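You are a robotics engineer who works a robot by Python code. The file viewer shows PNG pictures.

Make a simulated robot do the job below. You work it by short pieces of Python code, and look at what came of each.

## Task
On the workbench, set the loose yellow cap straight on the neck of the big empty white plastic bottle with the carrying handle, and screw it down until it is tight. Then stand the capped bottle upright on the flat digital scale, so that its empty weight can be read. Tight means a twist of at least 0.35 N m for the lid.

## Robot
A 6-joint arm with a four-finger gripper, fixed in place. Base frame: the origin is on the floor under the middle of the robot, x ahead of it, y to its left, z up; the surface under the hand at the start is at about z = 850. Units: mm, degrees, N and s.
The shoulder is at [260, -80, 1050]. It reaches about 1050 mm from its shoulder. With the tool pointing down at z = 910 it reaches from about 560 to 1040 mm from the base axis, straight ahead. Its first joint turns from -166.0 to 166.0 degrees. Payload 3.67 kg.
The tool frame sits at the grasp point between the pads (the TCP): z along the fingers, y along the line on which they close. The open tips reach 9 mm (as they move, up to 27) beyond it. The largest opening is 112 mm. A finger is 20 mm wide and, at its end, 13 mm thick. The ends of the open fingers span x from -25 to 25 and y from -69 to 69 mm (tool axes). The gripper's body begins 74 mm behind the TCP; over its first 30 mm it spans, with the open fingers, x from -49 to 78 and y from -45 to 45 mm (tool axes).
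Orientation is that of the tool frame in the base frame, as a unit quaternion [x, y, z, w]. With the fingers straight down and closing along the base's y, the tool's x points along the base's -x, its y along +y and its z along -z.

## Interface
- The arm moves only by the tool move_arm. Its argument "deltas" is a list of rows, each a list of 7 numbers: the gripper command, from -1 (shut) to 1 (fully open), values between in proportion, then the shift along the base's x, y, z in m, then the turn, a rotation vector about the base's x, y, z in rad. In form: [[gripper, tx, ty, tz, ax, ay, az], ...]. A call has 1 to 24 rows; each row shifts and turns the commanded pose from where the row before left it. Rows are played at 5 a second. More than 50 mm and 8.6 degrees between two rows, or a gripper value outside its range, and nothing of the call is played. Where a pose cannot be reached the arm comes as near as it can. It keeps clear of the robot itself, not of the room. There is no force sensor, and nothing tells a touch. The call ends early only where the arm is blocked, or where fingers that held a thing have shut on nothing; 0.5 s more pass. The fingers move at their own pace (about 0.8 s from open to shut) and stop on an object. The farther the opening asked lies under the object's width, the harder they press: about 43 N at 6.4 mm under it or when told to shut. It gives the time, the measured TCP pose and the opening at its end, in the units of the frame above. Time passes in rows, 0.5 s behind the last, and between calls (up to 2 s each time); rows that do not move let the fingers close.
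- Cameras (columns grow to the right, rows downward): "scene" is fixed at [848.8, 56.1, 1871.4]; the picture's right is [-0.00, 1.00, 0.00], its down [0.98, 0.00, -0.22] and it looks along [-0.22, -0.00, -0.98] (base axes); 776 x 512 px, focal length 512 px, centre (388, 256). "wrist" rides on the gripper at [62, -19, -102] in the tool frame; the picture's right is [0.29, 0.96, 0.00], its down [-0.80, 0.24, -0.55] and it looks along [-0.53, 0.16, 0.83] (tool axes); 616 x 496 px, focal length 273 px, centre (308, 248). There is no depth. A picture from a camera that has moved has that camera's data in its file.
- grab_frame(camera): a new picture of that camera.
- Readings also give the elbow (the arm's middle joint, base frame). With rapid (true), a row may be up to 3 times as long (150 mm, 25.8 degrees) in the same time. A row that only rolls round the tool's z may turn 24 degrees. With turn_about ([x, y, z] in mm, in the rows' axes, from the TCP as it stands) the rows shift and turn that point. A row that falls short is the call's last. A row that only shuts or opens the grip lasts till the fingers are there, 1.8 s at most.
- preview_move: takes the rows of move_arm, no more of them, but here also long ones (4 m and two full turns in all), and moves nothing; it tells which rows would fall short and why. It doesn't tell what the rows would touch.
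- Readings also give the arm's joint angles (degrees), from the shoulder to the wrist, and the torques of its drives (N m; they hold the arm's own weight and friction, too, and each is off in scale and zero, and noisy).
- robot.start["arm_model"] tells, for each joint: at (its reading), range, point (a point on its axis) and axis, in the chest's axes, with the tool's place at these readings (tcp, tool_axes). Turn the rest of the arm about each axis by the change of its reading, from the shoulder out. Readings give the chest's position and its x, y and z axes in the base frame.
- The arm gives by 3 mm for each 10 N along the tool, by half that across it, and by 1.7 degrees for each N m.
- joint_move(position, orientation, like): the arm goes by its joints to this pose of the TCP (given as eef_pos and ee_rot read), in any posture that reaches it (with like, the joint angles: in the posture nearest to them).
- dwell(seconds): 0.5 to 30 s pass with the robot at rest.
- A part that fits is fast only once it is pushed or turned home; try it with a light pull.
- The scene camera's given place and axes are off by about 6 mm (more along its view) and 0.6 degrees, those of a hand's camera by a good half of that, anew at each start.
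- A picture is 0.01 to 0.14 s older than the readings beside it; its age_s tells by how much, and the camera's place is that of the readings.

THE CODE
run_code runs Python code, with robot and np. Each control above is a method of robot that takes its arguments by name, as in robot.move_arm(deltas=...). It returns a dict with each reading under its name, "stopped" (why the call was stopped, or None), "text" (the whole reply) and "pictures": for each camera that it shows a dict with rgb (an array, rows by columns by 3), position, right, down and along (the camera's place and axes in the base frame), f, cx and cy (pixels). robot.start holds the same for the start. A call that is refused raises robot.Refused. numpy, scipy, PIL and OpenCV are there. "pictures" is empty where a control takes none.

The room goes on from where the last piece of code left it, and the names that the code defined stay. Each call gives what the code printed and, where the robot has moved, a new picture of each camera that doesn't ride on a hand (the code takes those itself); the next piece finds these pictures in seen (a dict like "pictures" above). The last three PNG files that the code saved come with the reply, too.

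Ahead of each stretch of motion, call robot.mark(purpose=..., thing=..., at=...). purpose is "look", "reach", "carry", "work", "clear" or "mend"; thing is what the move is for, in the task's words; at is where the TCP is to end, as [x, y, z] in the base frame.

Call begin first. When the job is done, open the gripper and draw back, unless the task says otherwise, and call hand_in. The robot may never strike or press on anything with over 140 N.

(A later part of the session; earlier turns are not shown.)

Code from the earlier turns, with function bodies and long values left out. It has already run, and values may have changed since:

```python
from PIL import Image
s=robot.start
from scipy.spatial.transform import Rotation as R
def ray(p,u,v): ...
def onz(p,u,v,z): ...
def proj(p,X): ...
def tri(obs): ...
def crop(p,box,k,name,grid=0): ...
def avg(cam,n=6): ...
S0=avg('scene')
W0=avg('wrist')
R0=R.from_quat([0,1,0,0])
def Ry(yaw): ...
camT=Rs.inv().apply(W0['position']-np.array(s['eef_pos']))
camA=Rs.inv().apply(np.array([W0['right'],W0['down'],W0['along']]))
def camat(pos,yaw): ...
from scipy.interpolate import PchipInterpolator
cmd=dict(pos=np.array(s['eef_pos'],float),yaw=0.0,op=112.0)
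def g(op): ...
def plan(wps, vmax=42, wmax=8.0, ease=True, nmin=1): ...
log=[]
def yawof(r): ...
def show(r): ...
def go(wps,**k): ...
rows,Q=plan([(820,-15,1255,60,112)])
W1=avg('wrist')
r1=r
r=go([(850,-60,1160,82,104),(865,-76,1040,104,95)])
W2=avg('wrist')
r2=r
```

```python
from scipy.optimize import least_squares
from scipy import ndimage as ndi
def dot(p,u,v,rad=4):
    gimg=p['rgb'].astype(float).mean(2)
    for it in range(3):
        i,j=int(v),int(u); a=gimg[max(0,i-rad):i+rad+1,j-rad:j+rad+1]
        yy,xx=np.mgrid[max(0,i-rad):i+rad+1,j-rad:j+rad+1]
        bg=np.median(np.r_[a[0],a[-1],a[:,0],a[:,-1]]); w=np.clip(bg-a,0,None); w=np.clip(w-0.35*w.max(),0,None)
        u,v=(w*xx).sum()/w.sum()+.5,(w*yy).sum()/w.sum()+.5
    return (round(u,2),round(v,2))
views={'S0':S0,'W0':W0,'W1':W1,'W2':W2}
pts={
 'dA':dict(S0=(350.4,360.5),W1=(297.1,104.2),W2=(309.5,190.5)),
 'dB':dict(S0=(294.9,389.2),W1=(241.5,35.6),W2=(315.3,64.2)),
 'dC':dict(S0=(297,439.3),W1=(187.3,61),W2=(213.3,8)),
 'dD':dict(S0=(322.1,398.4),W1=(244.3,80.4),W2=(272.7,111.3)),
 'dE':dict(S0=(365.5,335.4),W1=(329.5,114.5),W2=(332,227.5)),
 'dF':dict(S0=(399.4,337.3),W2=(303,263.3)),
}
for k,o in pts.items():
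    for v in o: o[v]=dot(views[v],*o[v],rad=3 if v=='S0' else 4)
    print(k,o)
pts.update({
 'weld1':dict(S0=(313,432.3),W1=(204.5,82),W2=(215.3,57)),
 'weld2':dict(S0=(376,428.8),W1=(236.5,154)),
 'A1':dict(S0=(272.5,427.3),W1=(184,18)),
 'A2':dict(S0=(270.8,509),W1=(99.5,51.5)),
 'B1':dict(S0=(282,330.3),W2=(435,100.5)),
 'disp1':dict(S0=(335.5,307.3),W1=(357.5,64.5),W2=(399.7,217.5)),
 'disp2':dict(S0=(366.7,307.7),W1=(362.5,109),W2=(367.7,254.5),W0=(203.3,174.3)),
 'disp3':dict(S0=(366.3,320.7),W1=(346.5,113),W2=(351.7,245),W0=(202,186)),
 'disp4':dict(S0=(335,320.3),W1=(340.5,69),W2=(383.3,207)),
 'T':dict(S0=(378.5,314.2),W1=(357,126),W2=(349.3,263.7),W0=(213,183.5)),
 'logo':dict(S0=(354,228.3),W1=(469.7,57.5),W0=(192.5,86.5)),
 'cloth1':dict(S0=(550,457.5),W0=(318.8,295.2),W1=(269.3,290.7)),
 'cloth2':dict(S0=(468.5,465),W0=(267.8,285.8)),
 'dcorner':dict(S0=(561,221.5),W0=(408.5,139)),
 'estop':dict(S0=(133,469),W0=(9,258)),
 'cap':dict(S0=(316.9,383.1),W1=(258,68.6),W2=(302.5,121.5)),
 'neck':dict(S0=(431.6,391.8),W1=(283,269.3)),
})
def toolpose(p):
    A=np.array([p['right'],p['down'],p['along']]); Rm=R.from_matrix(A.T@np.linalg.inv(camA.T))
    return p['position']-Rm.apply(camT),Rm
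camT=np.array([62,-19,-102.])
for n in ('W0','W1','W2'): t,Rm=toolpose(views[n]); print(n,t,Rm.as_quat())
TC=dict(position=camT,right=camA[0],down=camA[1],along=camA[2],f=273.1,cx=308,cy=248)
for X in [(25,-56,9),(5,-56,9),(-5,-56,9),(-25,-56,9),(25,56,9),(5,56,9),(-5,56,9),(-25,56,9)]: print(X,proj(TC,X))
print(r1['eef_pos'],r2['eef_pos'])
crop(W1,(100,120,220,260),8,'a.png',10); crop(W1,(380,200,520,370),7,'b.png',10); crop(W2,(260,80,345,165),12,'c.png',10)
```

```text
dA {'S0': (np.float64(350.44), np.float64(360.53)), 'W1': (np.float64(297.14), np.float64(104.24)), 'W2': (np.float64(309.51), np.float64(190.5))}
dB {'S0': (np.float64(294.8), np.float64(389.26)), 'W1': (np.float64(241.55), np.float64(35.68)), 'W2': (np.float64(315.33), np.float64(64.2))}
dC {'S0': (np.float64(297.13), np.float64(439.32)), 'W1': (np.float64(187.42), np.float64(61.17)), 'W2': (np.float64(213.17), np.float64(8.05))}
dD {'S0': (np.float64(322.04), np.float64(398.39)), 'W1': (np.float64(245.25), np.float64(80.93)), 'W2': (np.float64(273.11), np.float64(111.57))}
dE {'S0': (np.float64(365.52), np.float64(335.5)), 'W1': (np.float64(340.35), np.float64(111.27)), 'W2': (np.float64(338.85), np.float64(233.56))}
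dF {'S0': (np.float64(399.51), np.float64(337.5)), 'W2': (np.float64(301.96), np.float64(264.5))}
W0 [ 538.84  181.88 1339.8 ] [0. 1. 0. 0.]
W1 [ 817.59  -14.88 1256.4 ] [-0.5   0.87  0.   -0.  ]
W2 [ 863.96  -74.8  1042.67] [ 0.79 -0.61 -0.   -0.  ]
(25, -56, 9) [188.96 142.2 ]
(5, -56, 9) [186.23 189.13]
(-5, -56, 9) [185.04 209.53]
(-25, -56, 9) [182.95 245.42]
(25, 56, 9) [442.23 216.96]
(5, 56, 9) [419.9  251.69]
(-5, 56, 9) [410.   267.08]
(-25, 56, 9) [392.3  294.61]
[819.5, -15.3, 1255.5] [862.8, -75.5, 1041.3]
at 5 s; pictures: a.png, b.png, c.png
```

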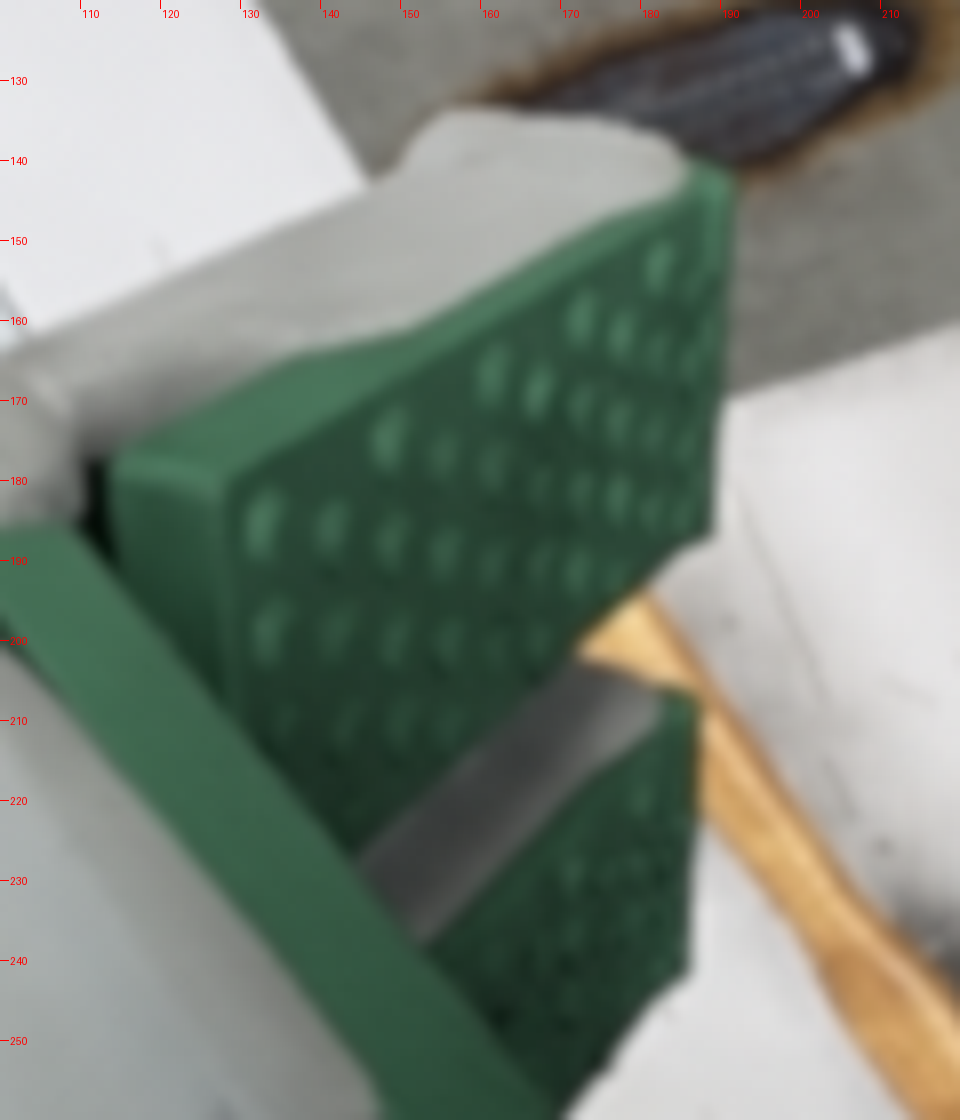

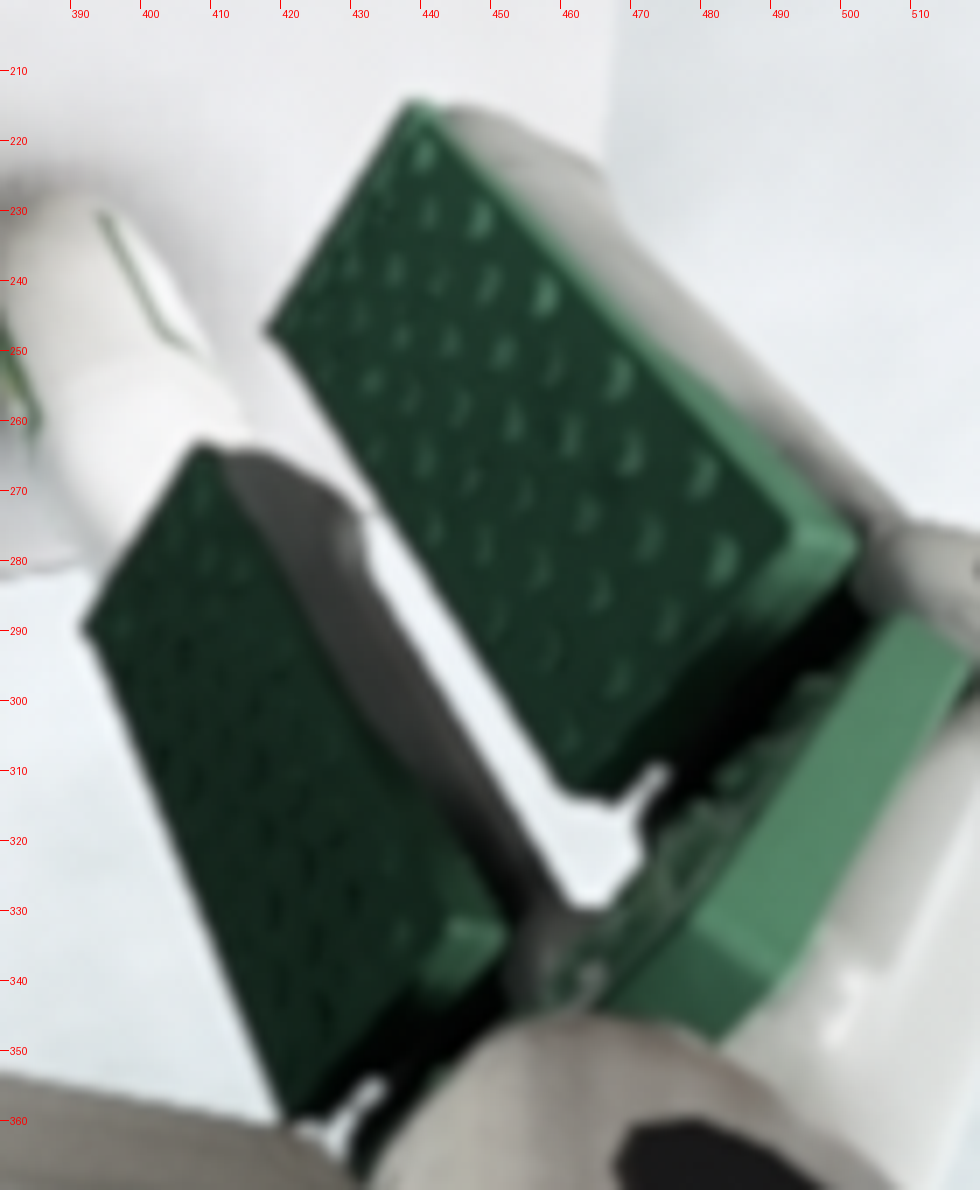

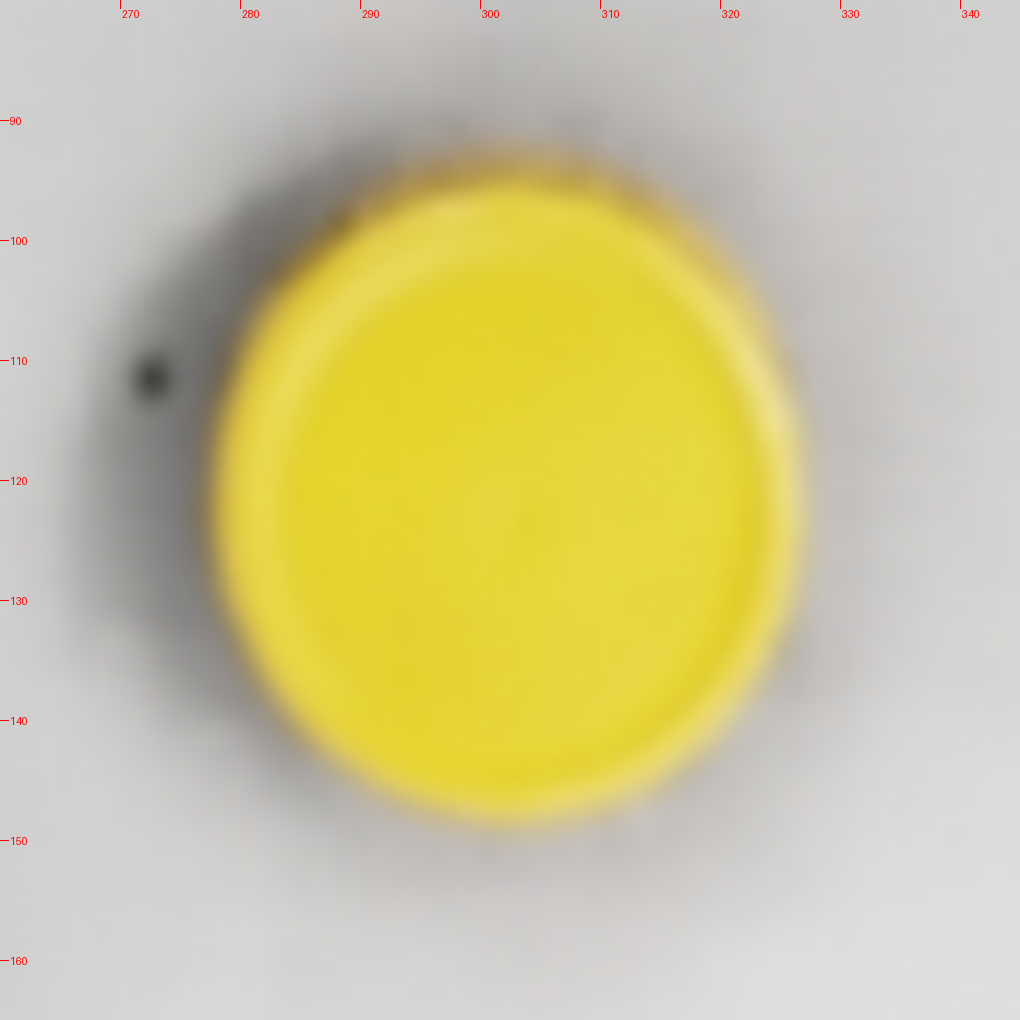

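```python
pts['dD']=dict(S0=(322.1,398.4),W1=(244.4,80.4),W2=(272.7,111.5))
pts['dE']=dict(S0=(365.5,335.5),W1=(329.5,114.5),W2=(332,227.5))
pts['dF']=dict(S0=(399.5,337.5),W2=(303,263.3),W1=(334.8,154.5))
tips=[((25,-56,9),(191.7,141.3)),((5,-56,9),(189,186.8)),((-5,-56,9),(187.6,207)),((-25,-56,9),(186,242)),
      ((25,56,9),(438.5,213.7)),((5,56,9),(417.5,247)),((-5,56,9),(408,262.5)),((-25,56,9),(391.3,289.5))]
poses={}
def addpose(n,p,c,r):
    views[n]=p; t,Rm=toolpose(p)
    rr=R.from_quat(r['ee_rot'])
    print(n,'cam',t,'read',r['eef_pos'],'cmd',c['pos'],np.degrees((Rm*Ry(c['yaw']).inv()).as_rotvec()),np.degrees((rr*Ry(c['yaw']).inv()).as_rotvec()))
    poses[n]=((t+np.array(r['eef_pos'])+c['pos'])/3,R.concatenate([Rm,rr,Ry(c['yaw'])]).mean())
addpose('W0',W0,dict(pos=np.array(s['eef_pos']),yaw=0),s); addpose('W1',W1,*log[0]); addpose('W2',W2,*log[1])
def mk(pos,A,p,k=0,fs=0): return dict(position=pos,right=A[0],down=A[1],along=A[2],f=p['f']*(1+fs),cx=p['cx'],cy=p['cy'],k=k,rgb=p.get('rgb'))
def proj(p,X):
    d=np.array(X,float)-p['position']; a=(d@p['right'])/(d@p['along']); b=(d@p['down'])/(d@p['along'])
    m=1+p.get('k',0)*(a*a+b*b)
    return np.stack([p['cx']+p['f']*a*m,p['cy']+p['f']*b*m],-1)
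def ray(p,u,v):
    a0=(u-p['cx'])/p['f'];b0=(v-p['cy'])/p['f'];a,b=a0,b0
    for i in range(10): m=1+p.get('k',0)*(a*a+b*b);a,b=a0/m,b0/m
    return np.array(p['position'],float),p['along']+a*p['right']+b*p['down']
ontable=['dA','dB','dC','dD','dE','dF','dcorner']; onscale=['disp1','disp2','disp3','disp4','logo']
def BA(ks=0.05,fsig=0.005,verbose=True):
    wn=list(poses); pn=list(pts)
    def cams(x):
        C={}
        C['S0']=mk(S0['position']+x[0:3],R.from_rotvec(np.radians(x[3:6])).apply([S0['right'],S0['down'],S0['along']]),S0,x[12],x[16])
        C['T']=mk(camT+x[6:9],R.from_rotvec(np.radians(x[9:12])).apply(camA),W0,x[13],x[17])
        T=C['T']
        for i,n in enumerate(wn):
            e=x[18+6*i:24+6*i]; t,Rm=poses[n]; Rm=R.from_rotvec(np.radians(e[3:]))*Rm
            C[n]=mk(t+e[:3]+Rm.apply(T['position']),Rm.apply([T['right'],T['down'],T['along']]),views[n],x[13],x[17])
            C[n]['tool']=(t+e[:3],Rm)
        return C
    n0=18+6*len(wn)
    X0=np.array([tri([(views[v],*uv) for v,uv in pts[k].items()])[0] for k in pn])
    x0=np.r_[np.zeros(n0),X0.ravel()]; x0[14]=850;x0[15]=870
    def res(x):
        C=cams(x); X=x[n0:].reshape(-1,3); o=[x[0:3]/[5,5,9],x[3:6]/.5,x[6:9]/3,x[9:12]/.3,x[12:14]/ks,[(x[14]-850)/8],x[16:18]/fsig]
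        for i in range(len(wn)): o.append(x[18+6*i:24+6*i]/[.6,.6,.6,.15,.15,.15])
        for k,Xk in zip(pn,X):
            sg=0.35 if k[0]=='d' and len(k)==2 else 0.7
            for v,uv in pts[k].items(): o.append((proj(C[v],Xk)-uv)/sg)
            if k in ontable: o.append([(Xk[2]-x[14])/.3])
            if k in onscale: o.append([(Xk[2]-x[15])/.7])
        for Xt,uv in tips: o.append((proj(C['T'],Xt)-uv)/1.3)
        return np.concatenate(o)
    sol=least_squares(res,x0,loss='soft_l1',f_scale=2,x_scale='jac'); x=sol.x
    sd=np.sqrt(np.diag(np.linalg.inv(sol.jac.T@sol.jac)))
    C=cams(x); X=dict(zip(pn,x[n0:].reshape(-1,3)))
    print('cost',sol.cost,'scene',x[:6],'wrist',x[6:12],sd[6:12],'k',x[12:14]*100,'f',x[16:18]*100,'table,scale',x[14:16],sd[14:16])
    for i,k in enumerate(pn):
        if verbose or k in('cap','neck'): print(k,X[k],sd[n0+3*i:n0+3*i+3],{v:np.round(proj(C[v],X[k])-uv,1).tolist() for v,uv in pts[k].items()})
    if verbose: print([np.round(proj(C['T'],Xt)-uv,1).tolist() for Xt,uv in tips]); print(x[18:n0].reshape(-1,6))
    return C,X
BA(1e-4,1e-4,False)
C,X=BA()
```

```text
W0 cam [ 538.84  181.88 1339.8 ] read [538.1, 181.6, 1339.4] cmd [ 538.1  181.6 1339.4] [ 0.   -0.   -0.11] [ 0.    0.   -0.11]
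W1 cam [ 817.59  -14.88 1256.4 ] read [819.5, -15.3, 1255.5] cmd [ 820.  -15. 1255.] [ 0.13  0.15 -0.01] [0.2  0.11 0.1 ]
W2 cam [ 863.96  -74.8  1042.67] read [862.8, -75.5, 1041.3] cmd [ 865.  -76. 1040.] [0.2  0.12 0.2 ] [0.21 0.27 0.22]
cost 10.515826165476794 scene [ 0.12 -1.54  6.22 -0.45 -0.07  1.12] wrist [ 0.77  0.23 -3.25 -0.07 -0.27  0.3 ] [0.47 0.43 0.49 0.14 0.17 0.16] k [-0.  0.] f [-0. -0.] table,scale [848.37 866.63] [1.82 1.81]
cap [878.18 -89.57 864.74] [0.94 1.01 3.8 ] {'S0': [0.0, 0.2], 'W1': [0.0, 0.0], 'W2': [0.1, 0.0]}
neck [ 879.89  112.89 1104.31] [1.12 1.78 2.75] {'S0': [-0.0, 0.0], 'W1': [0.0, 0.0]}
cost 9.805457903379535 scene [ 0.77 -1.97  2.83 -0.43 -0.01  1.17] wrist [ 0.78  0.28 -3.37 -0.04 -0.25  0.31] [0.55 0.44 0.7  0.15 0.17 0.16] k [-0.6   0.43] f [-0.09 -0.03] table,scale [848.11 866.49] [1.84 1.81]
dA [833.72 -27.77 848.12] [0.86 0.91 1.85] {'S0': [0.1, -0.0], 'W1': [-0.0, -0.0], 'W2': [-0.0, -0.0]}
dB [ 890.98 -134.2   848.11] [0.92 1.09 1.86] {'S0': [0.0, -0.0], 'W1': [-0.1, -0.1], 'W2': [-0.0, 0.0]}
dC [ 983.48 -123.99  848.13] [1.17 1.15 1.86] {'S0': [0.1, 0.0], 'W1': [0.1, 0.1], 'W2': [0.0, -0.1]}
dD [907.02 -80.01 848.13] [0.88 0.95 1.86] {'S0': [0.1, 0.0], 'W1': [0.1, -0.0], 'W2': [0.0, -0.1]}
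dE [784.19   0.13 848.11] [0.96 0.96 1.85] {'S0': [-0.0, -0.1], 'W1': [-0.1, 0.0], 'W2': [0.0, 0.0]}
dF [787.13  67.82 848.08] [0.97 1.05 1.85] {'S0': [-0.0, 0.1], 'W2': [0.0, 0.1], 'W1': [0.0, -0.1]}
weld1 [970.13 -93.35 849.65] [1.5  1.15 4.73] {'S0': [0.5, 0.2], 'W1': [-0.5, -0.4], 'W2': [0.2, 0.2]}
weld2 [961.39  25.21 849.65] [1.86 1.45 6.78] {'S0': [-0.4, 0.4], 'W1': [0.5, 0.2]}
A1 [ 961.75 -170.74  855.78] [2.45 2.22 8.7 ] {'S0': [0.2, -0.0], 'W1': [-0.1, -0.1]}
A2 [1107.61 -165.81  847.83] [3.92 2.3  7.  ] {'S0': [0.1, -0.0], 'W1': [-0.0, -0.0]}
B1 [ 777.43 -167.71  850.4 ] [2.   1.44 4.85] {'S0': [-0.7, -0.2], 'W2': [-0.2, 0.1]}
disp1 [731.34 -59.31 866.56] [1.23 1.11 1.88] {'S0': [0.3, -0.1], 'W1': [-0.1, 0.4], 'W2': [0.3, -0.3]}
disp2 [730.76   1.88 866.34] [1.19 1.09 1.86] {'S0': [0.0, -0.2], 'W1': [0.2, -0.0], 'W2': [0.0, 0.0], 'W0': [-0.2, 0.5]}
disp3 [756.86   1.17 866.4 ] [1.13 1.07 1.87] {'S0': [-0.4, 0.1], 'W1': [0.2, -0.3], 'W2': [-0.5, 0.4], 'W0': [-0.1, -0.2]}
disp4 [756.61 -59.8  866.61] [1.15 1.07 1.88] {'S0': [-0.0, -0.3], 'W1': [0.2, 0.2], 'W2': [-0.1, -0.3]}
T [743.39  24.85 868.1 ] [1.18 1.11 2.26] {'S0': [-0.4, -0.1], 'W1': [-0.0, -0.0], 'W2': [-0.2, 0.1], 'W0': [0.1, -0.1]}
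logo [568.43 -29.31 866.51] [1.69 1.4  1.89] {'S0': [-0.1, -0.2], 'W1': [-0.2, 0.1], 'W0': [-0.1, -0.1]}
cloth1 [1003.69  352.16  860.39] [2.25 2.6  4.27] {'S0': [-0.1, 0.1], 'W0': [0.1, -0.0], 'W1': [0.2, 0.1]}
cloth2 [1022.2   202.24  847.2 ] [2.29 1.81 5.35] {'S0': [0.1, 0.0], 'W0': [-0.1, -0.0]}
dcorner [540.65 400.02 848.11] [2.23 2.34 1.86] {'S0': [-0.2, 0.0], 'W0': [0.2, 0.1]}
estop [1027.99 -391.86  933.63] [3.75 4.85 5.62] {'S0': [-0.0, -0.0], 'W0': [0.0, 0.0]}
cap [878.27 -89.52 864.17] [0.94 1.05 3.84] {'S0': [-0.0, 0.2], 'W1': [0.1, 0.0], 'W2': [0.1, 0.0]}
neck [ 879.82  112.51 1104.61] [1.13 1.82 2.8 ] {'S0': [-0.0, 0.0], 'W1': [0.0, 0.0]}
[[-0.2, -0.2], [-0.0, 0.2], [0.3, -0.1], [-0.1, 0.1], [0.5, -0.6], [-0.0, 0.4], [-0.1, 0.1], [-0.5, 0.3]]
[[ 0.03 -0.02  0.05 -0.01 -0.01  0.  ]
 [-0.08  0.03 -0.07  0.01  0.02  0.  ]
 [ 0.04  0.01  0.02  0.04  0.01 -0.08]]
at 5 s; pictures: none, as the robot has not moved
```

```python
def tipz(u,v,x):
    o,d=ray(C['T'],u,v); return o+d*(x-o[0])/d[0]
print(tipz(217.7,143.5,25),tipz(416.5,202,25),tipz(374,277,-25))
r=go([(876,-87.5,970,114,68),(878.2,-89.5,905,118,60)],vmax=35)
W3=avg('wrist'); addpose('W3',W3,*log[-1])
crop(W3,(0,0,616,496),2,'b.png',50)
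crop(W3,(220,130,420,290),6,'a.png',10)
```

```text
[ 25.   -47.46  15.63] [25.   46.74 15.48] [-25.    47.52  17.25]
5 rows; cmd [878.2 -89.5 905.  118.   60. ]
t 6.8 pos [876.9, -90.1, 905.9] yaw/tilt (np.float64(117.99381434371584), array([-0.1 ,  0.06])) op 60.3 stopped None
  q [-5.6, 38.9, 0.0, 90.9, -0.2, 50.2, -112.2] tau [0.54, -28.15, 0.04, -11.14, -0.95, -0.02, 0.02]
W3 cam [876.9  -87.95 907.58] read [876.9, -90.1, 905.9] cmd [878.2 -89.5 905. ] [-0.18  0.04 -0.06] [-0.06 -0.1  -0.01]
at 7 s; pictures: scene, b.png, a.png
```

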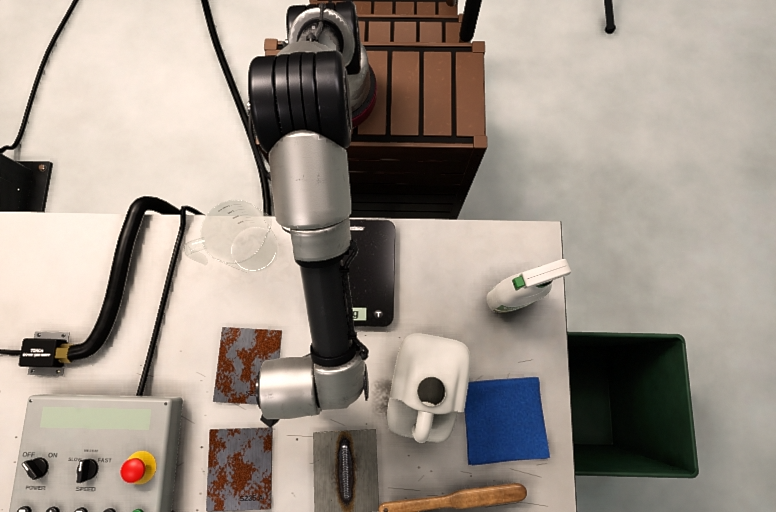

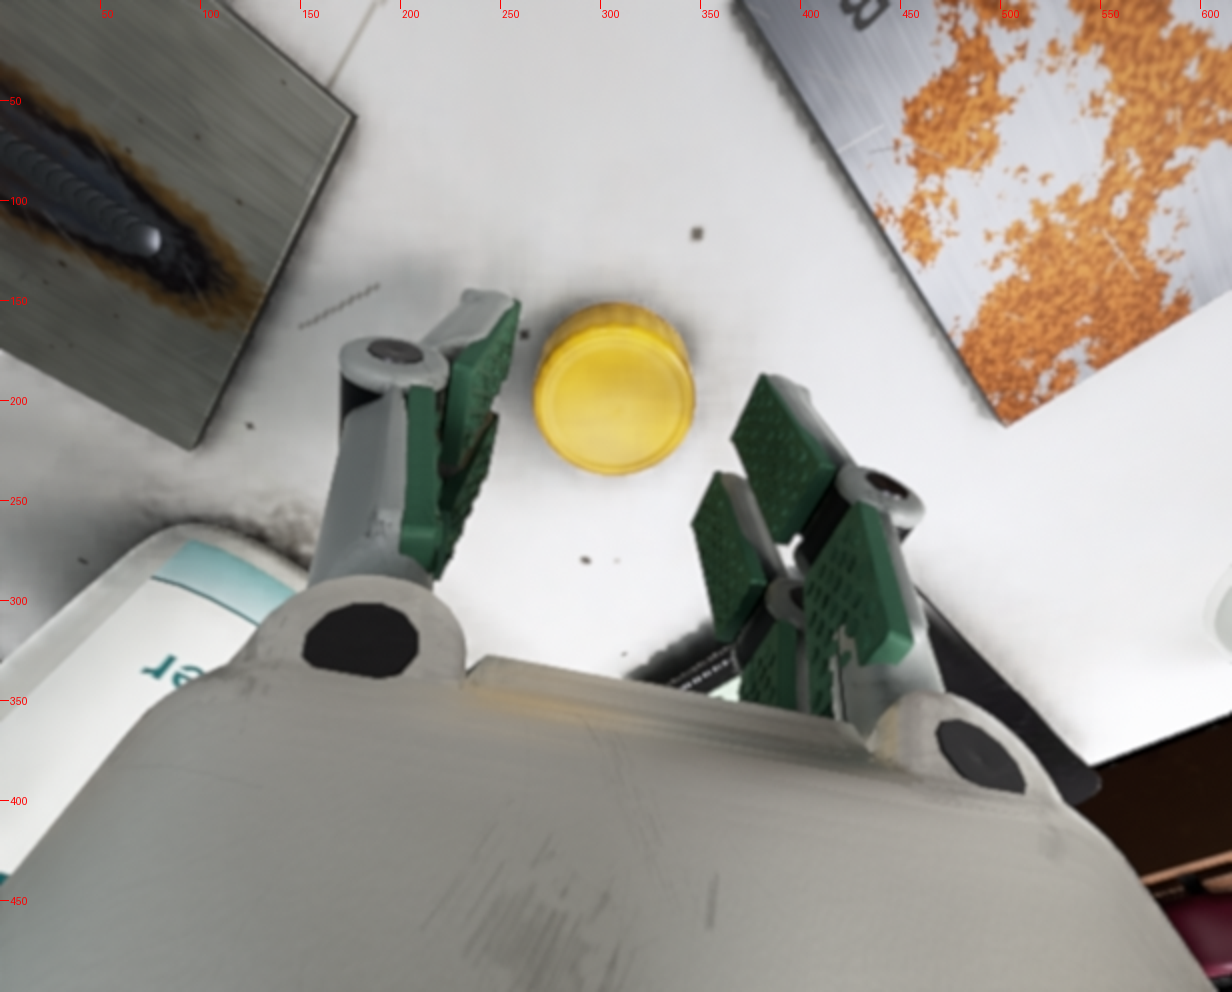

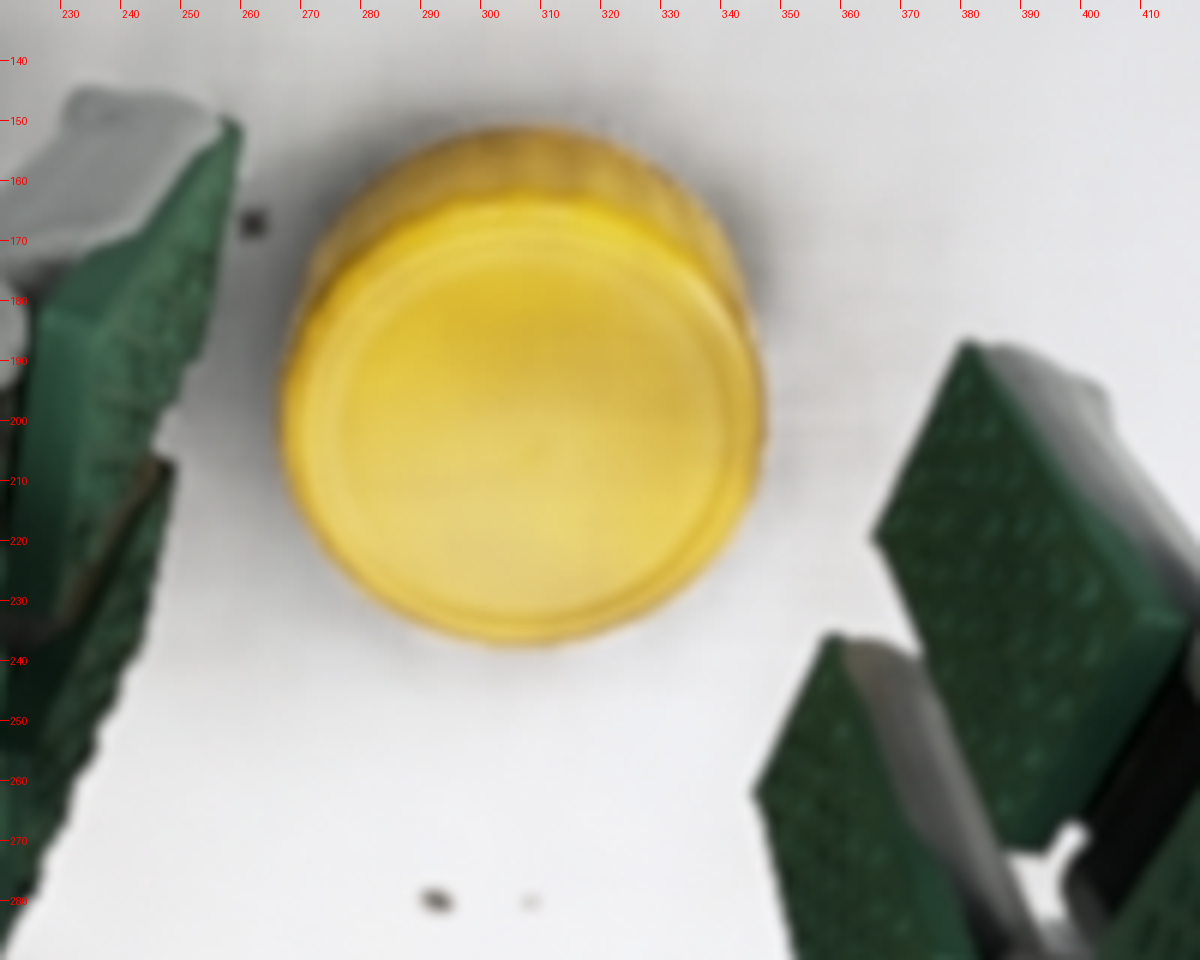

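```python
pts['dA']['W3']=dot(W3,292.8,280.1,5); pts['dB']['W3']=dot(W3,348.6,117,6); pts['dD']['W3']=(262.2,167.3); pts['dE']['W3']=dot(W3,312.2,327,3)
pts['dG']=dict(S0=dot(S0,366.4,423.8,2),W3=dot(W3,125,213,4)); ontable.append('dG')
pts['cap']['W3']=(307.2,202.3)
pts['B1']['W3']=(502.5,213.5)
C,X=BA(0.005,0.002)
print(tipz(260.3,150.3,25),tipz(381,186.3,25),tipz(345.3,262,-25),tipz(365,219.3,5))
from PIL import ImageDraw
def circ(c,r,z,n=90):
    a=np.linspace(0,2*np.pi,n); return np.c_[c[0]+r*np.cos(a),c[1]+r*np.sin(a),np.full(n,z)]
def overlay(cam,img,curves,box,k,name):
    im=Image.fromarray(img).crop(box); im=im.resize((im.width*k,im.height*k),Image.BICUBIC); d=ImageDraw.Draw(im)
    for P,col in curves:
        uv=(proj(cam,P)-box[:2])*k
        for u,v in uv: d.ellipse([u-1,v-1,u+1,v+1],fill=col)
    im.save(name)
# silhouette fit of cylinder
from skimage import measure
```

```text
cost 11.890449688251081 scene [ 0.38 -1.91  4.73 -0.44 -0.05  1.15] wrist [ 0.76  0.28 -3.32 -0.04 -0.26  0.3 ] [0.45 0.42 0.53 0.13 0.14 0.16] k [-0.06  0.22] f [-0.02 -0.  ] table,scale [848.46 866.84] [1.13 1.46]
dA [833.62 -27.82 848.46] [0.63 0.65 1.14] {'S0': [0.1, -0.1], 'W1': [-0.0, -0.1], 'W2': [0.0, -0.1], 'W3': [-0.1, 0.0]}
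dB [ 890.88 -134.32  848.44] [0.62 0.62 1.17] {'S0': [0.0, 0.0], 'W1': [-0.1, -0.1], 'W2': [0.0, -0.1], 'W3': [-0.1, 0.1]}
dC [ 983.38 -124.14  848.48] [0.74 0.74 1.17] {'S0': [0.1, 0.1], 'W1': [0.1, 0.1], 'W2': [0.0, -0.1]}
dD [906.91 -80.03 848.48] [0.56 0.59 1.16] {'S0': [0.1, 0.0], 'W1': [0.1, -0.0], 'W2': [-0.0, -0.1], 'W3': [0.0, 0.0]}
dE [784.16   0.19 848.48] [0.73 0.74 1.14] {'S0': [0.0, -0.1], 'W1': [-0.1, 0.1], 'W2': [-0.0, 0.0], 'W3': [0.0, -0.1]}
dF [787.14  67.82 848.42] [0.79 0.87 1.16] {'S0': [-0.0, 0.1], 'W2': [0.0, 0.1], 'W1': [0.0, -0.1]}
weld1 [970.   -93.44 850.03] [1.28 0.84 4.56] {'S0': [0.5, 0.2], 'W1': [-0.5, -0.4], 'W2': [0.2, 0.2]}
weld2 [961.28  25.17 850.16] [1.73 1.32 6.6 ] {'S0': [-0.3, 0.4], 'W1': [0.4, 0.2]}
A1 [ 961.48 -170.83  856.75] [2.22 1.9  8.42] {'S0': [0.2, -0.0], 'W1': [-0.0, -0.1]}
A2 [1106.8  -165.85  849.62] [2.7  1.66 5.6 ] {'S0': [-0.1, 0.0], 'W1': [0.0, 0.0]}
B1 [ 777.79 -167.09  852.63] [1.31 0.83 1.8 ] {'S0': [-0.5, -0.0], 'W2': [-0.3, 0.7], 'W3': [0.2, -0.3]}
disp1 [731.31 -59.28 866.91] [1.03 0.9  1.56] {'S0': [0.3, -0.1], 'W1': [-0.1, 0.4], 'W2': [0.4, -0.4]}
disp2 [730.76   1.92 866.69] [1.   0.93 1.52] {'S0': [0.0, -0.1], 'W1': [0.2, 0.0], 'W2': [0.0, 0.0], 'W0': [-0.2, 0.5]}
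disp3 [756.85   1.2  866.75] [0.95 0.92 1.53] {'S0': [-0.3, 0.1], 'W1': [0.2, -0.3], 'W2': [-0.5, 0.4], 'W0': [-0.2, -0.2]}
disp4 [756.58 -59.78 866.97] [0.96 0.85 1.56] {'S0': [0.0, -0.3], 'W1': [0.2, 0.2], 'W2': [-0.1, -0.4]}
T [743.38  24.9  868.38] [1.01 0.99 1.94] {'S0': [-0.3, -0.1], 'W1': [0.0, 0.0], 'W2': [-0.2, 0.1], 'W0': [0.1, -0.1]}
logo [568.3  -29.4  866.87] [1.34 1.23 1.58] {'S0': [-0.1, -0.2], 'W1': [-0.2, 0.2], 'W0': [-0.1, -0.1]}
cloth1 [1003.58  352.05  860.63] [1.93 2.23 3.73] {'S0': [-0.1, 0.1], 'W0': [0.0, -0.0], 'W1': [0.2, 0.1]}
cloth2 [1022.17  202.21  847.32] [2.03 1.68 4.93] {'S0': [0.1, 0.0], 'W0': [-0.1, -0.1]}
dcorner [540.66 400.03 848.46] [1.95 2.04 1.17] {'S0': [-0.2, -0.0], 'W0': [0.2, 0.1]}
estop [1026.75 -390.93  935.69] [2.24 3.01 4.6 ] {'S0': [-0.1, -0.1], 'W0': [0.1, 0.1]}
cap [878.17 -89.51 868.68] [0.69 0.71 1.82] {'S0': [-0.3, 0.2], 'W1': [-0.3, 0.1], 'W2': [-0.0, 0.8], 'W3': [0.2, -0.3]}
neck [ 879.8   112.56 1104.62] [1.09 1.74 2.72] {'S0': [-0.0, 0.0], 'W1': [0.0, 0.0]}
dG [952.32   7.28 848.45] [0.65 0.81 1.15] {'S0': [-0.0, -0.1], 'W3': [-0.0, -0.0]}
[[-0.2, -0.2], [-0.0, 0.1], [0.2, -0.1], [-0.1, 0.1], [0.5, -0.6], [-0.0, 0.4], [-0.1, 0.1], [-0.4, 0.3]]
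[[ 0.05 -0.03  0.05 -0.01 -0.01  0.01]
 [-0.06  0.05 -0.09  0.01  0.02 -0.  ]
 [-0.05  0.07  0.11  0.04  0.02 -0.12]
 [ 0.06 -0.06 -0.08  0.   -0.02  0.03]]
[ 25.   -30.32  23.77] [25.   30.13 23.55] [-25.    30.64  25.39] [ 5.   30.49 25.3 ]
Traceback (most recent call last):
  File "code10", line 18, in <module>
    from skimage import measure
ModuleNotFoundError: No module named 'skimage'
at 7 s; pictures: none, as the robot has not moved
```

```python
from scipy.spatial import ConvexHull
def yellow_edge(img,c,rmax=80):
    a=img.astype(float); y=(a[...,0]+a[...,1])/2-a[...,2]
    out=[]
    for th in np.linspace(0,2*np.pi,90,endpoint=False):
        rr=np.arange(0,rmax,.1); u=c[0]+rr*np.cos(th); v=c[1]+rr*np.sin(th)
        pr=ndi.map_coordinates(y,[v-.5,u-.5],order=1)
        i=np.argmax(pr<25); lv=pr[max(0,i-30)]; j=i-30+np.argmax(pr[max(0,i-30):]<lv/2)
        out.append((u[j],v[j]))
    return np.array(out)
def hulldist(uv,E):
    h=ConvexHull(uv); return (E@h.equations[:,:2].T+h.equations[:,2]).max(1)
E={n:yellow_edge(views[n]['rgb'],pts['cap'][n]) for n in('W1','W2','W3')}
def res(x):
    P=np.r_[circ(x,x[2],x[4]),circ(x,x[2],x[3])]
    return np.concatenate([hulldist(proj(C[n],P),E[n]) for n in E])
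sol=least_squares(res,[878,-89.5,23,868,848.5],loss='soft_l1',f_scale=.5); print(sol.x,np.std(sol.fun))
capfit=sol.x
print(C['W3']['tool'][0], C['W3']['tool'][1].inv().apply(np.r_[capfit[:2],860]-C['W3']['tool'][0]))
overlay(C['W3'],W3['rgb'],[(circ(capfit,capfit[2],capfit[3]),'red'),(circ(capfit,capfit[2],capfit[4]),'blue')],(240,130,380,260),8,'a.png')
overlay(C['W1'],W1['rgb'],[(circ(X['neck'],20,X['neck'][2]),'red'),(circ(X['neck'],20,X['neck'][2]-15),'blue')],(250,235,320,300),14,'b.png')
overlay(C['S0'],S0['rgb'],[(circ(X['neck'],20,X['neck'][2]),'red'),(circ(X['neck'],20,X['neck'][2]-15),'blue')],(405,365,460,420),18,'c.png')
```

```text
[877.66 -88.67  23.4  867.54 846.4 ] 0.28664543722178304
[877.39 -89.24 906.08] [-0.45 -0.5  46.08]
at 7 s; pictures: a.png, b.png, c.png
```

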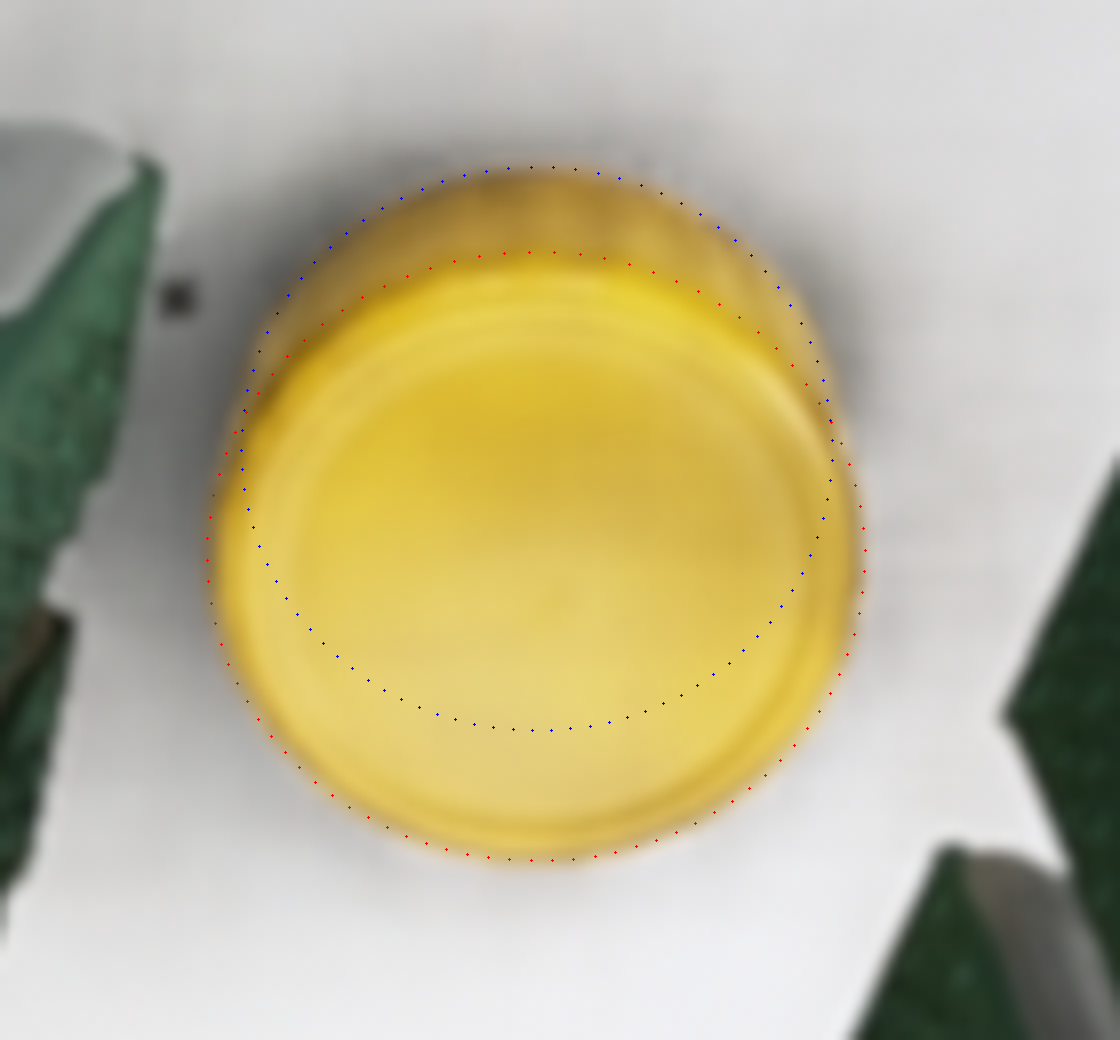

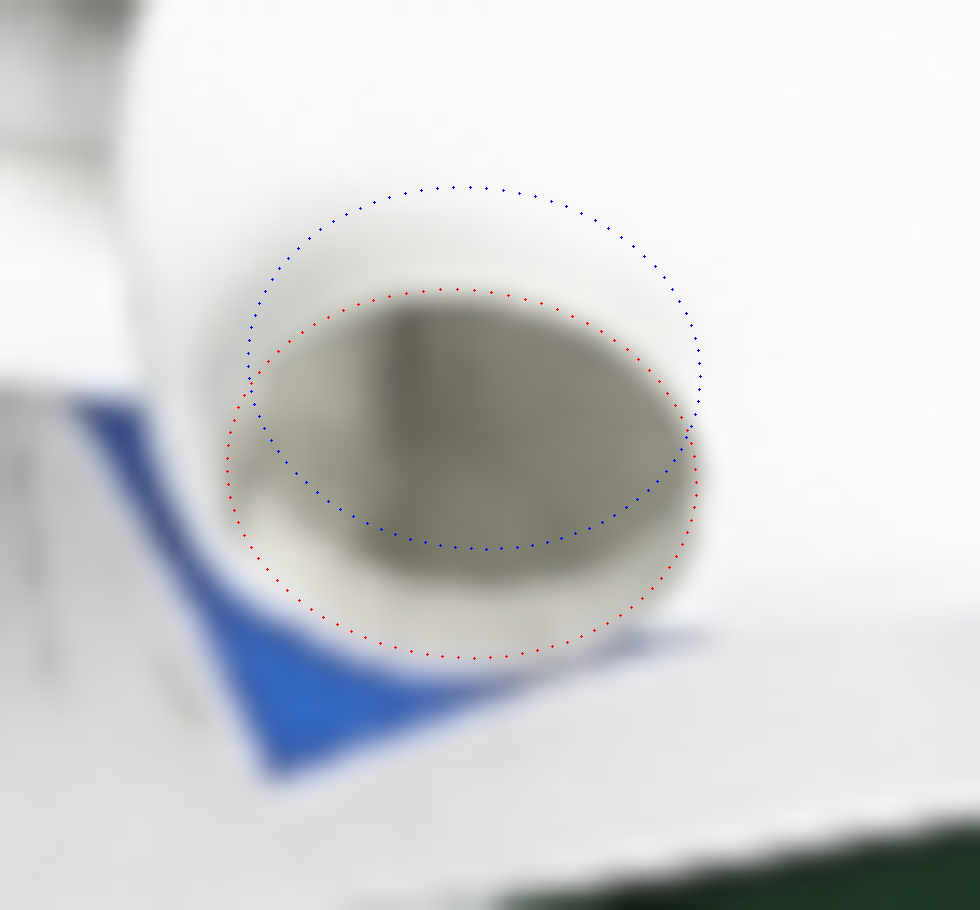

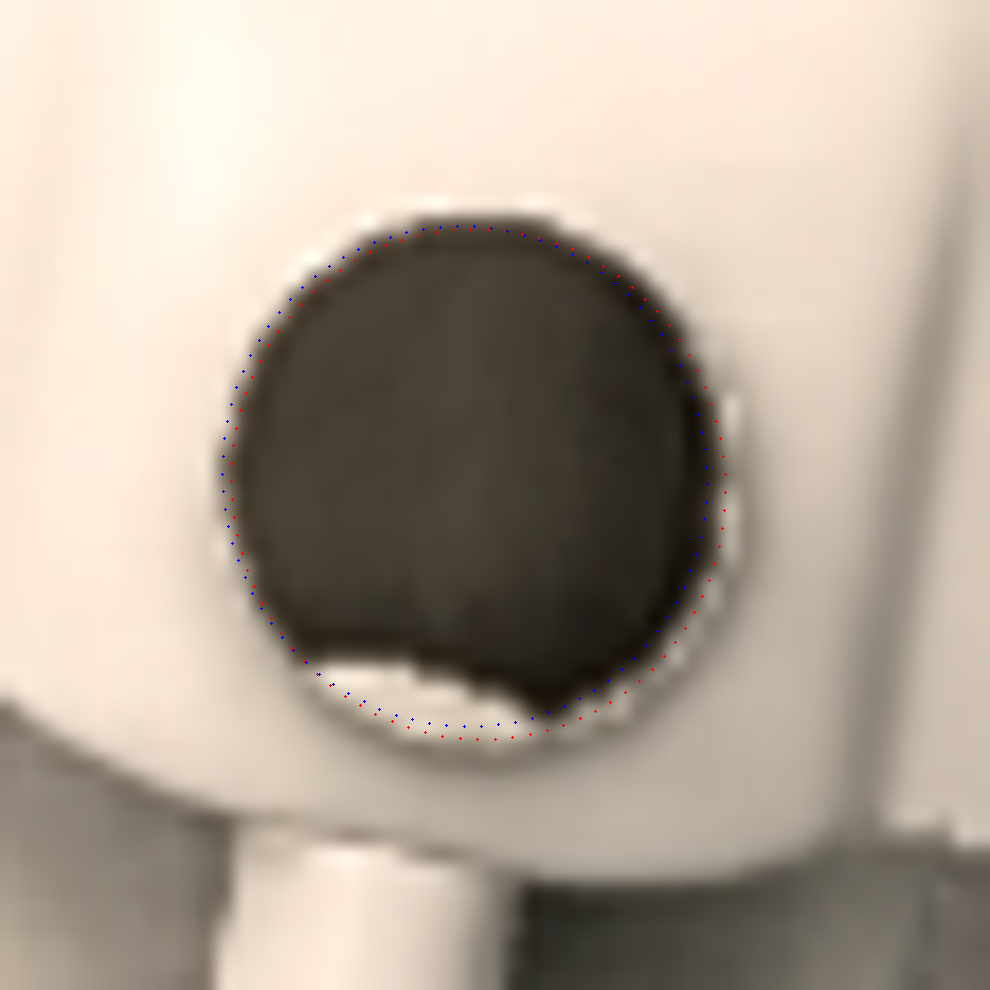

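```python
def play(rows,Qend):
    r=robot.move_arm(deltas=rows)
    cmd.update(pos=np.array(Qend[:3],float),yaw=float(Qend[3]),op=float(Qend[4])); log.append((dict(cmd),r))
    print(len(rows),'rows; cmd',np.array(Qend)); show(r); return r
rows,Q=plan([(878.5,-89.1,879.5,118,56)],vmax=12)
rows+=[[-1,0,0,0,0,0,0]]
r=play(rows,[*Q[-1,:4],0])
W4=avg('wrist'); c4=log[-1]
crop(W4,(0,0,616,496),2,'b.png',50)
crop(W4,(220,130,420,290),6,'a.png',10)
print(toolpose(W4)[0])
```

```text
4 rows; cmd [878.5 -89.1 879.5 118.    0. ]
t 8.7 pos [876.6, -89.6, 882.4] yaw/tilt (np.float64(117.99381434371584), array([-0.1 ,  0.06])) op 46.3 stopped None
  q [-5.6, 40.8, 0.0, 91.7, -0.1, 47.4, -112.3] tau [0.17, -28.55, 0.08, -10.67, -0.93, -0.01, -0.01]
[876.93 -89.39 882.51]
at 9 s; pictures: scene, b.png, a.png
```

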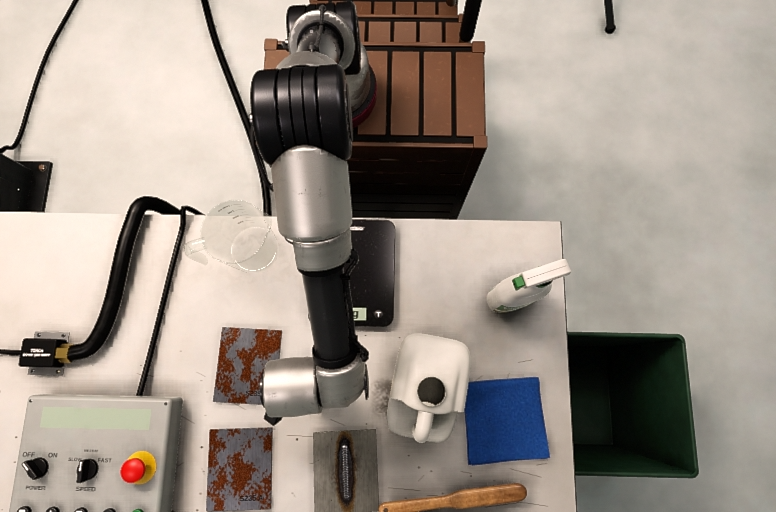

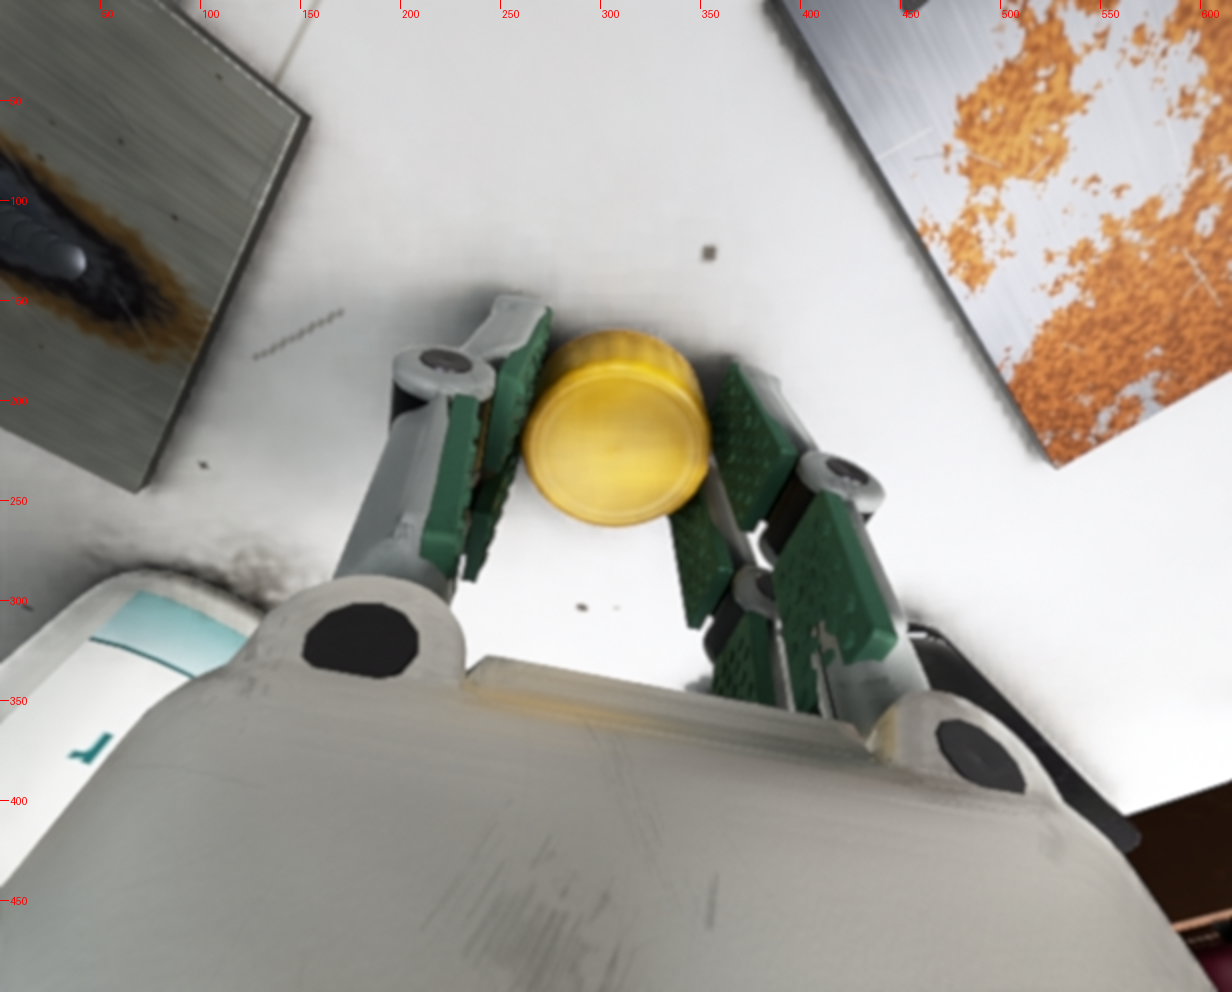

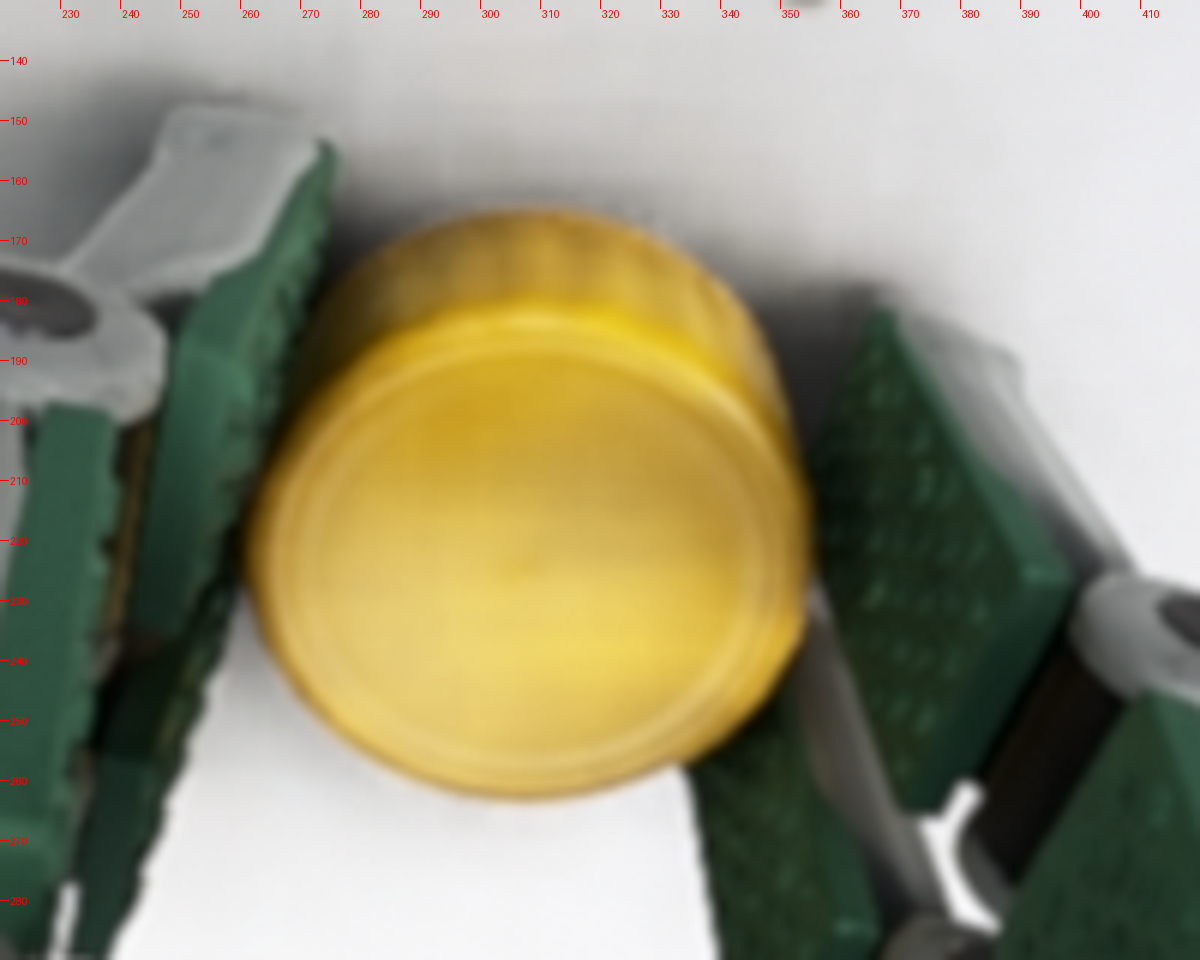

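```python
def capintool(W,c0=(308,222),name=None):
    Ee=yellow_edge(W['rgb'],c0)
    th=np.degrees(np.arctan2(Ee[:,1]-c0[1],Ee[:,0]-c0[0]))%360
    Ee=Ee[~((th>188)&(th<245))]
    def res(x): return hulldist(proj(C['T'],np.r_[circ(x,23.4,x[2]),circ(x,23.4,x[2]+x[3])]),Ee)
    so=least_squares(res,[0,0,14,21],loss='soft_l1',f_scale=.5); print('cap in tool',so.x,np.std(so.fun)); return so.x
capintool(W4)
robot.mark(purpose='carry',thing='yellow cap, to the neck of the white bottle',at=[880,112.5,1130])
r=go([(878.5,-86,960,127,0),(879,-55,1105,152,0),(880,12,1178,170,0)])
W5=avg('wrist'); addpose('W5',W5,*log[-1]); capintool(W5)
crop(W5,(0,0,616,496),2,'b.png',50)
```

```text
cap in tool [-0.45  0.46 12.26 21.91] 0.41828496251035835
9 rows; cmd [ 880.   12. 1178.  170.    0.]
t 11.0 pos [880.3, 10.7, 1178.7] yaw/tilt (np.float64(170.2442382790764), array([-0.,  0.])) op 46.3 stopped None
  q [-14.8, 29.3, 0.0, 64.1, -0.1, 86.6, -155.3] tau [0.55, -26.3, 0.09, -13.06, -1.16, -0.13, -0.03]
W5 cam [ 878.85   12.   1178.46] read [880.3, 10.7, 1178.7] cmd [ 880.   12. 1178.] [-0.13 -0.05  0.11] [-0.   -0.    0.24]
cap in tool [-2.01  0.68 13.31 24.69] 0.6401360806809989
at 11 s; pictures: scene, b.png
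```

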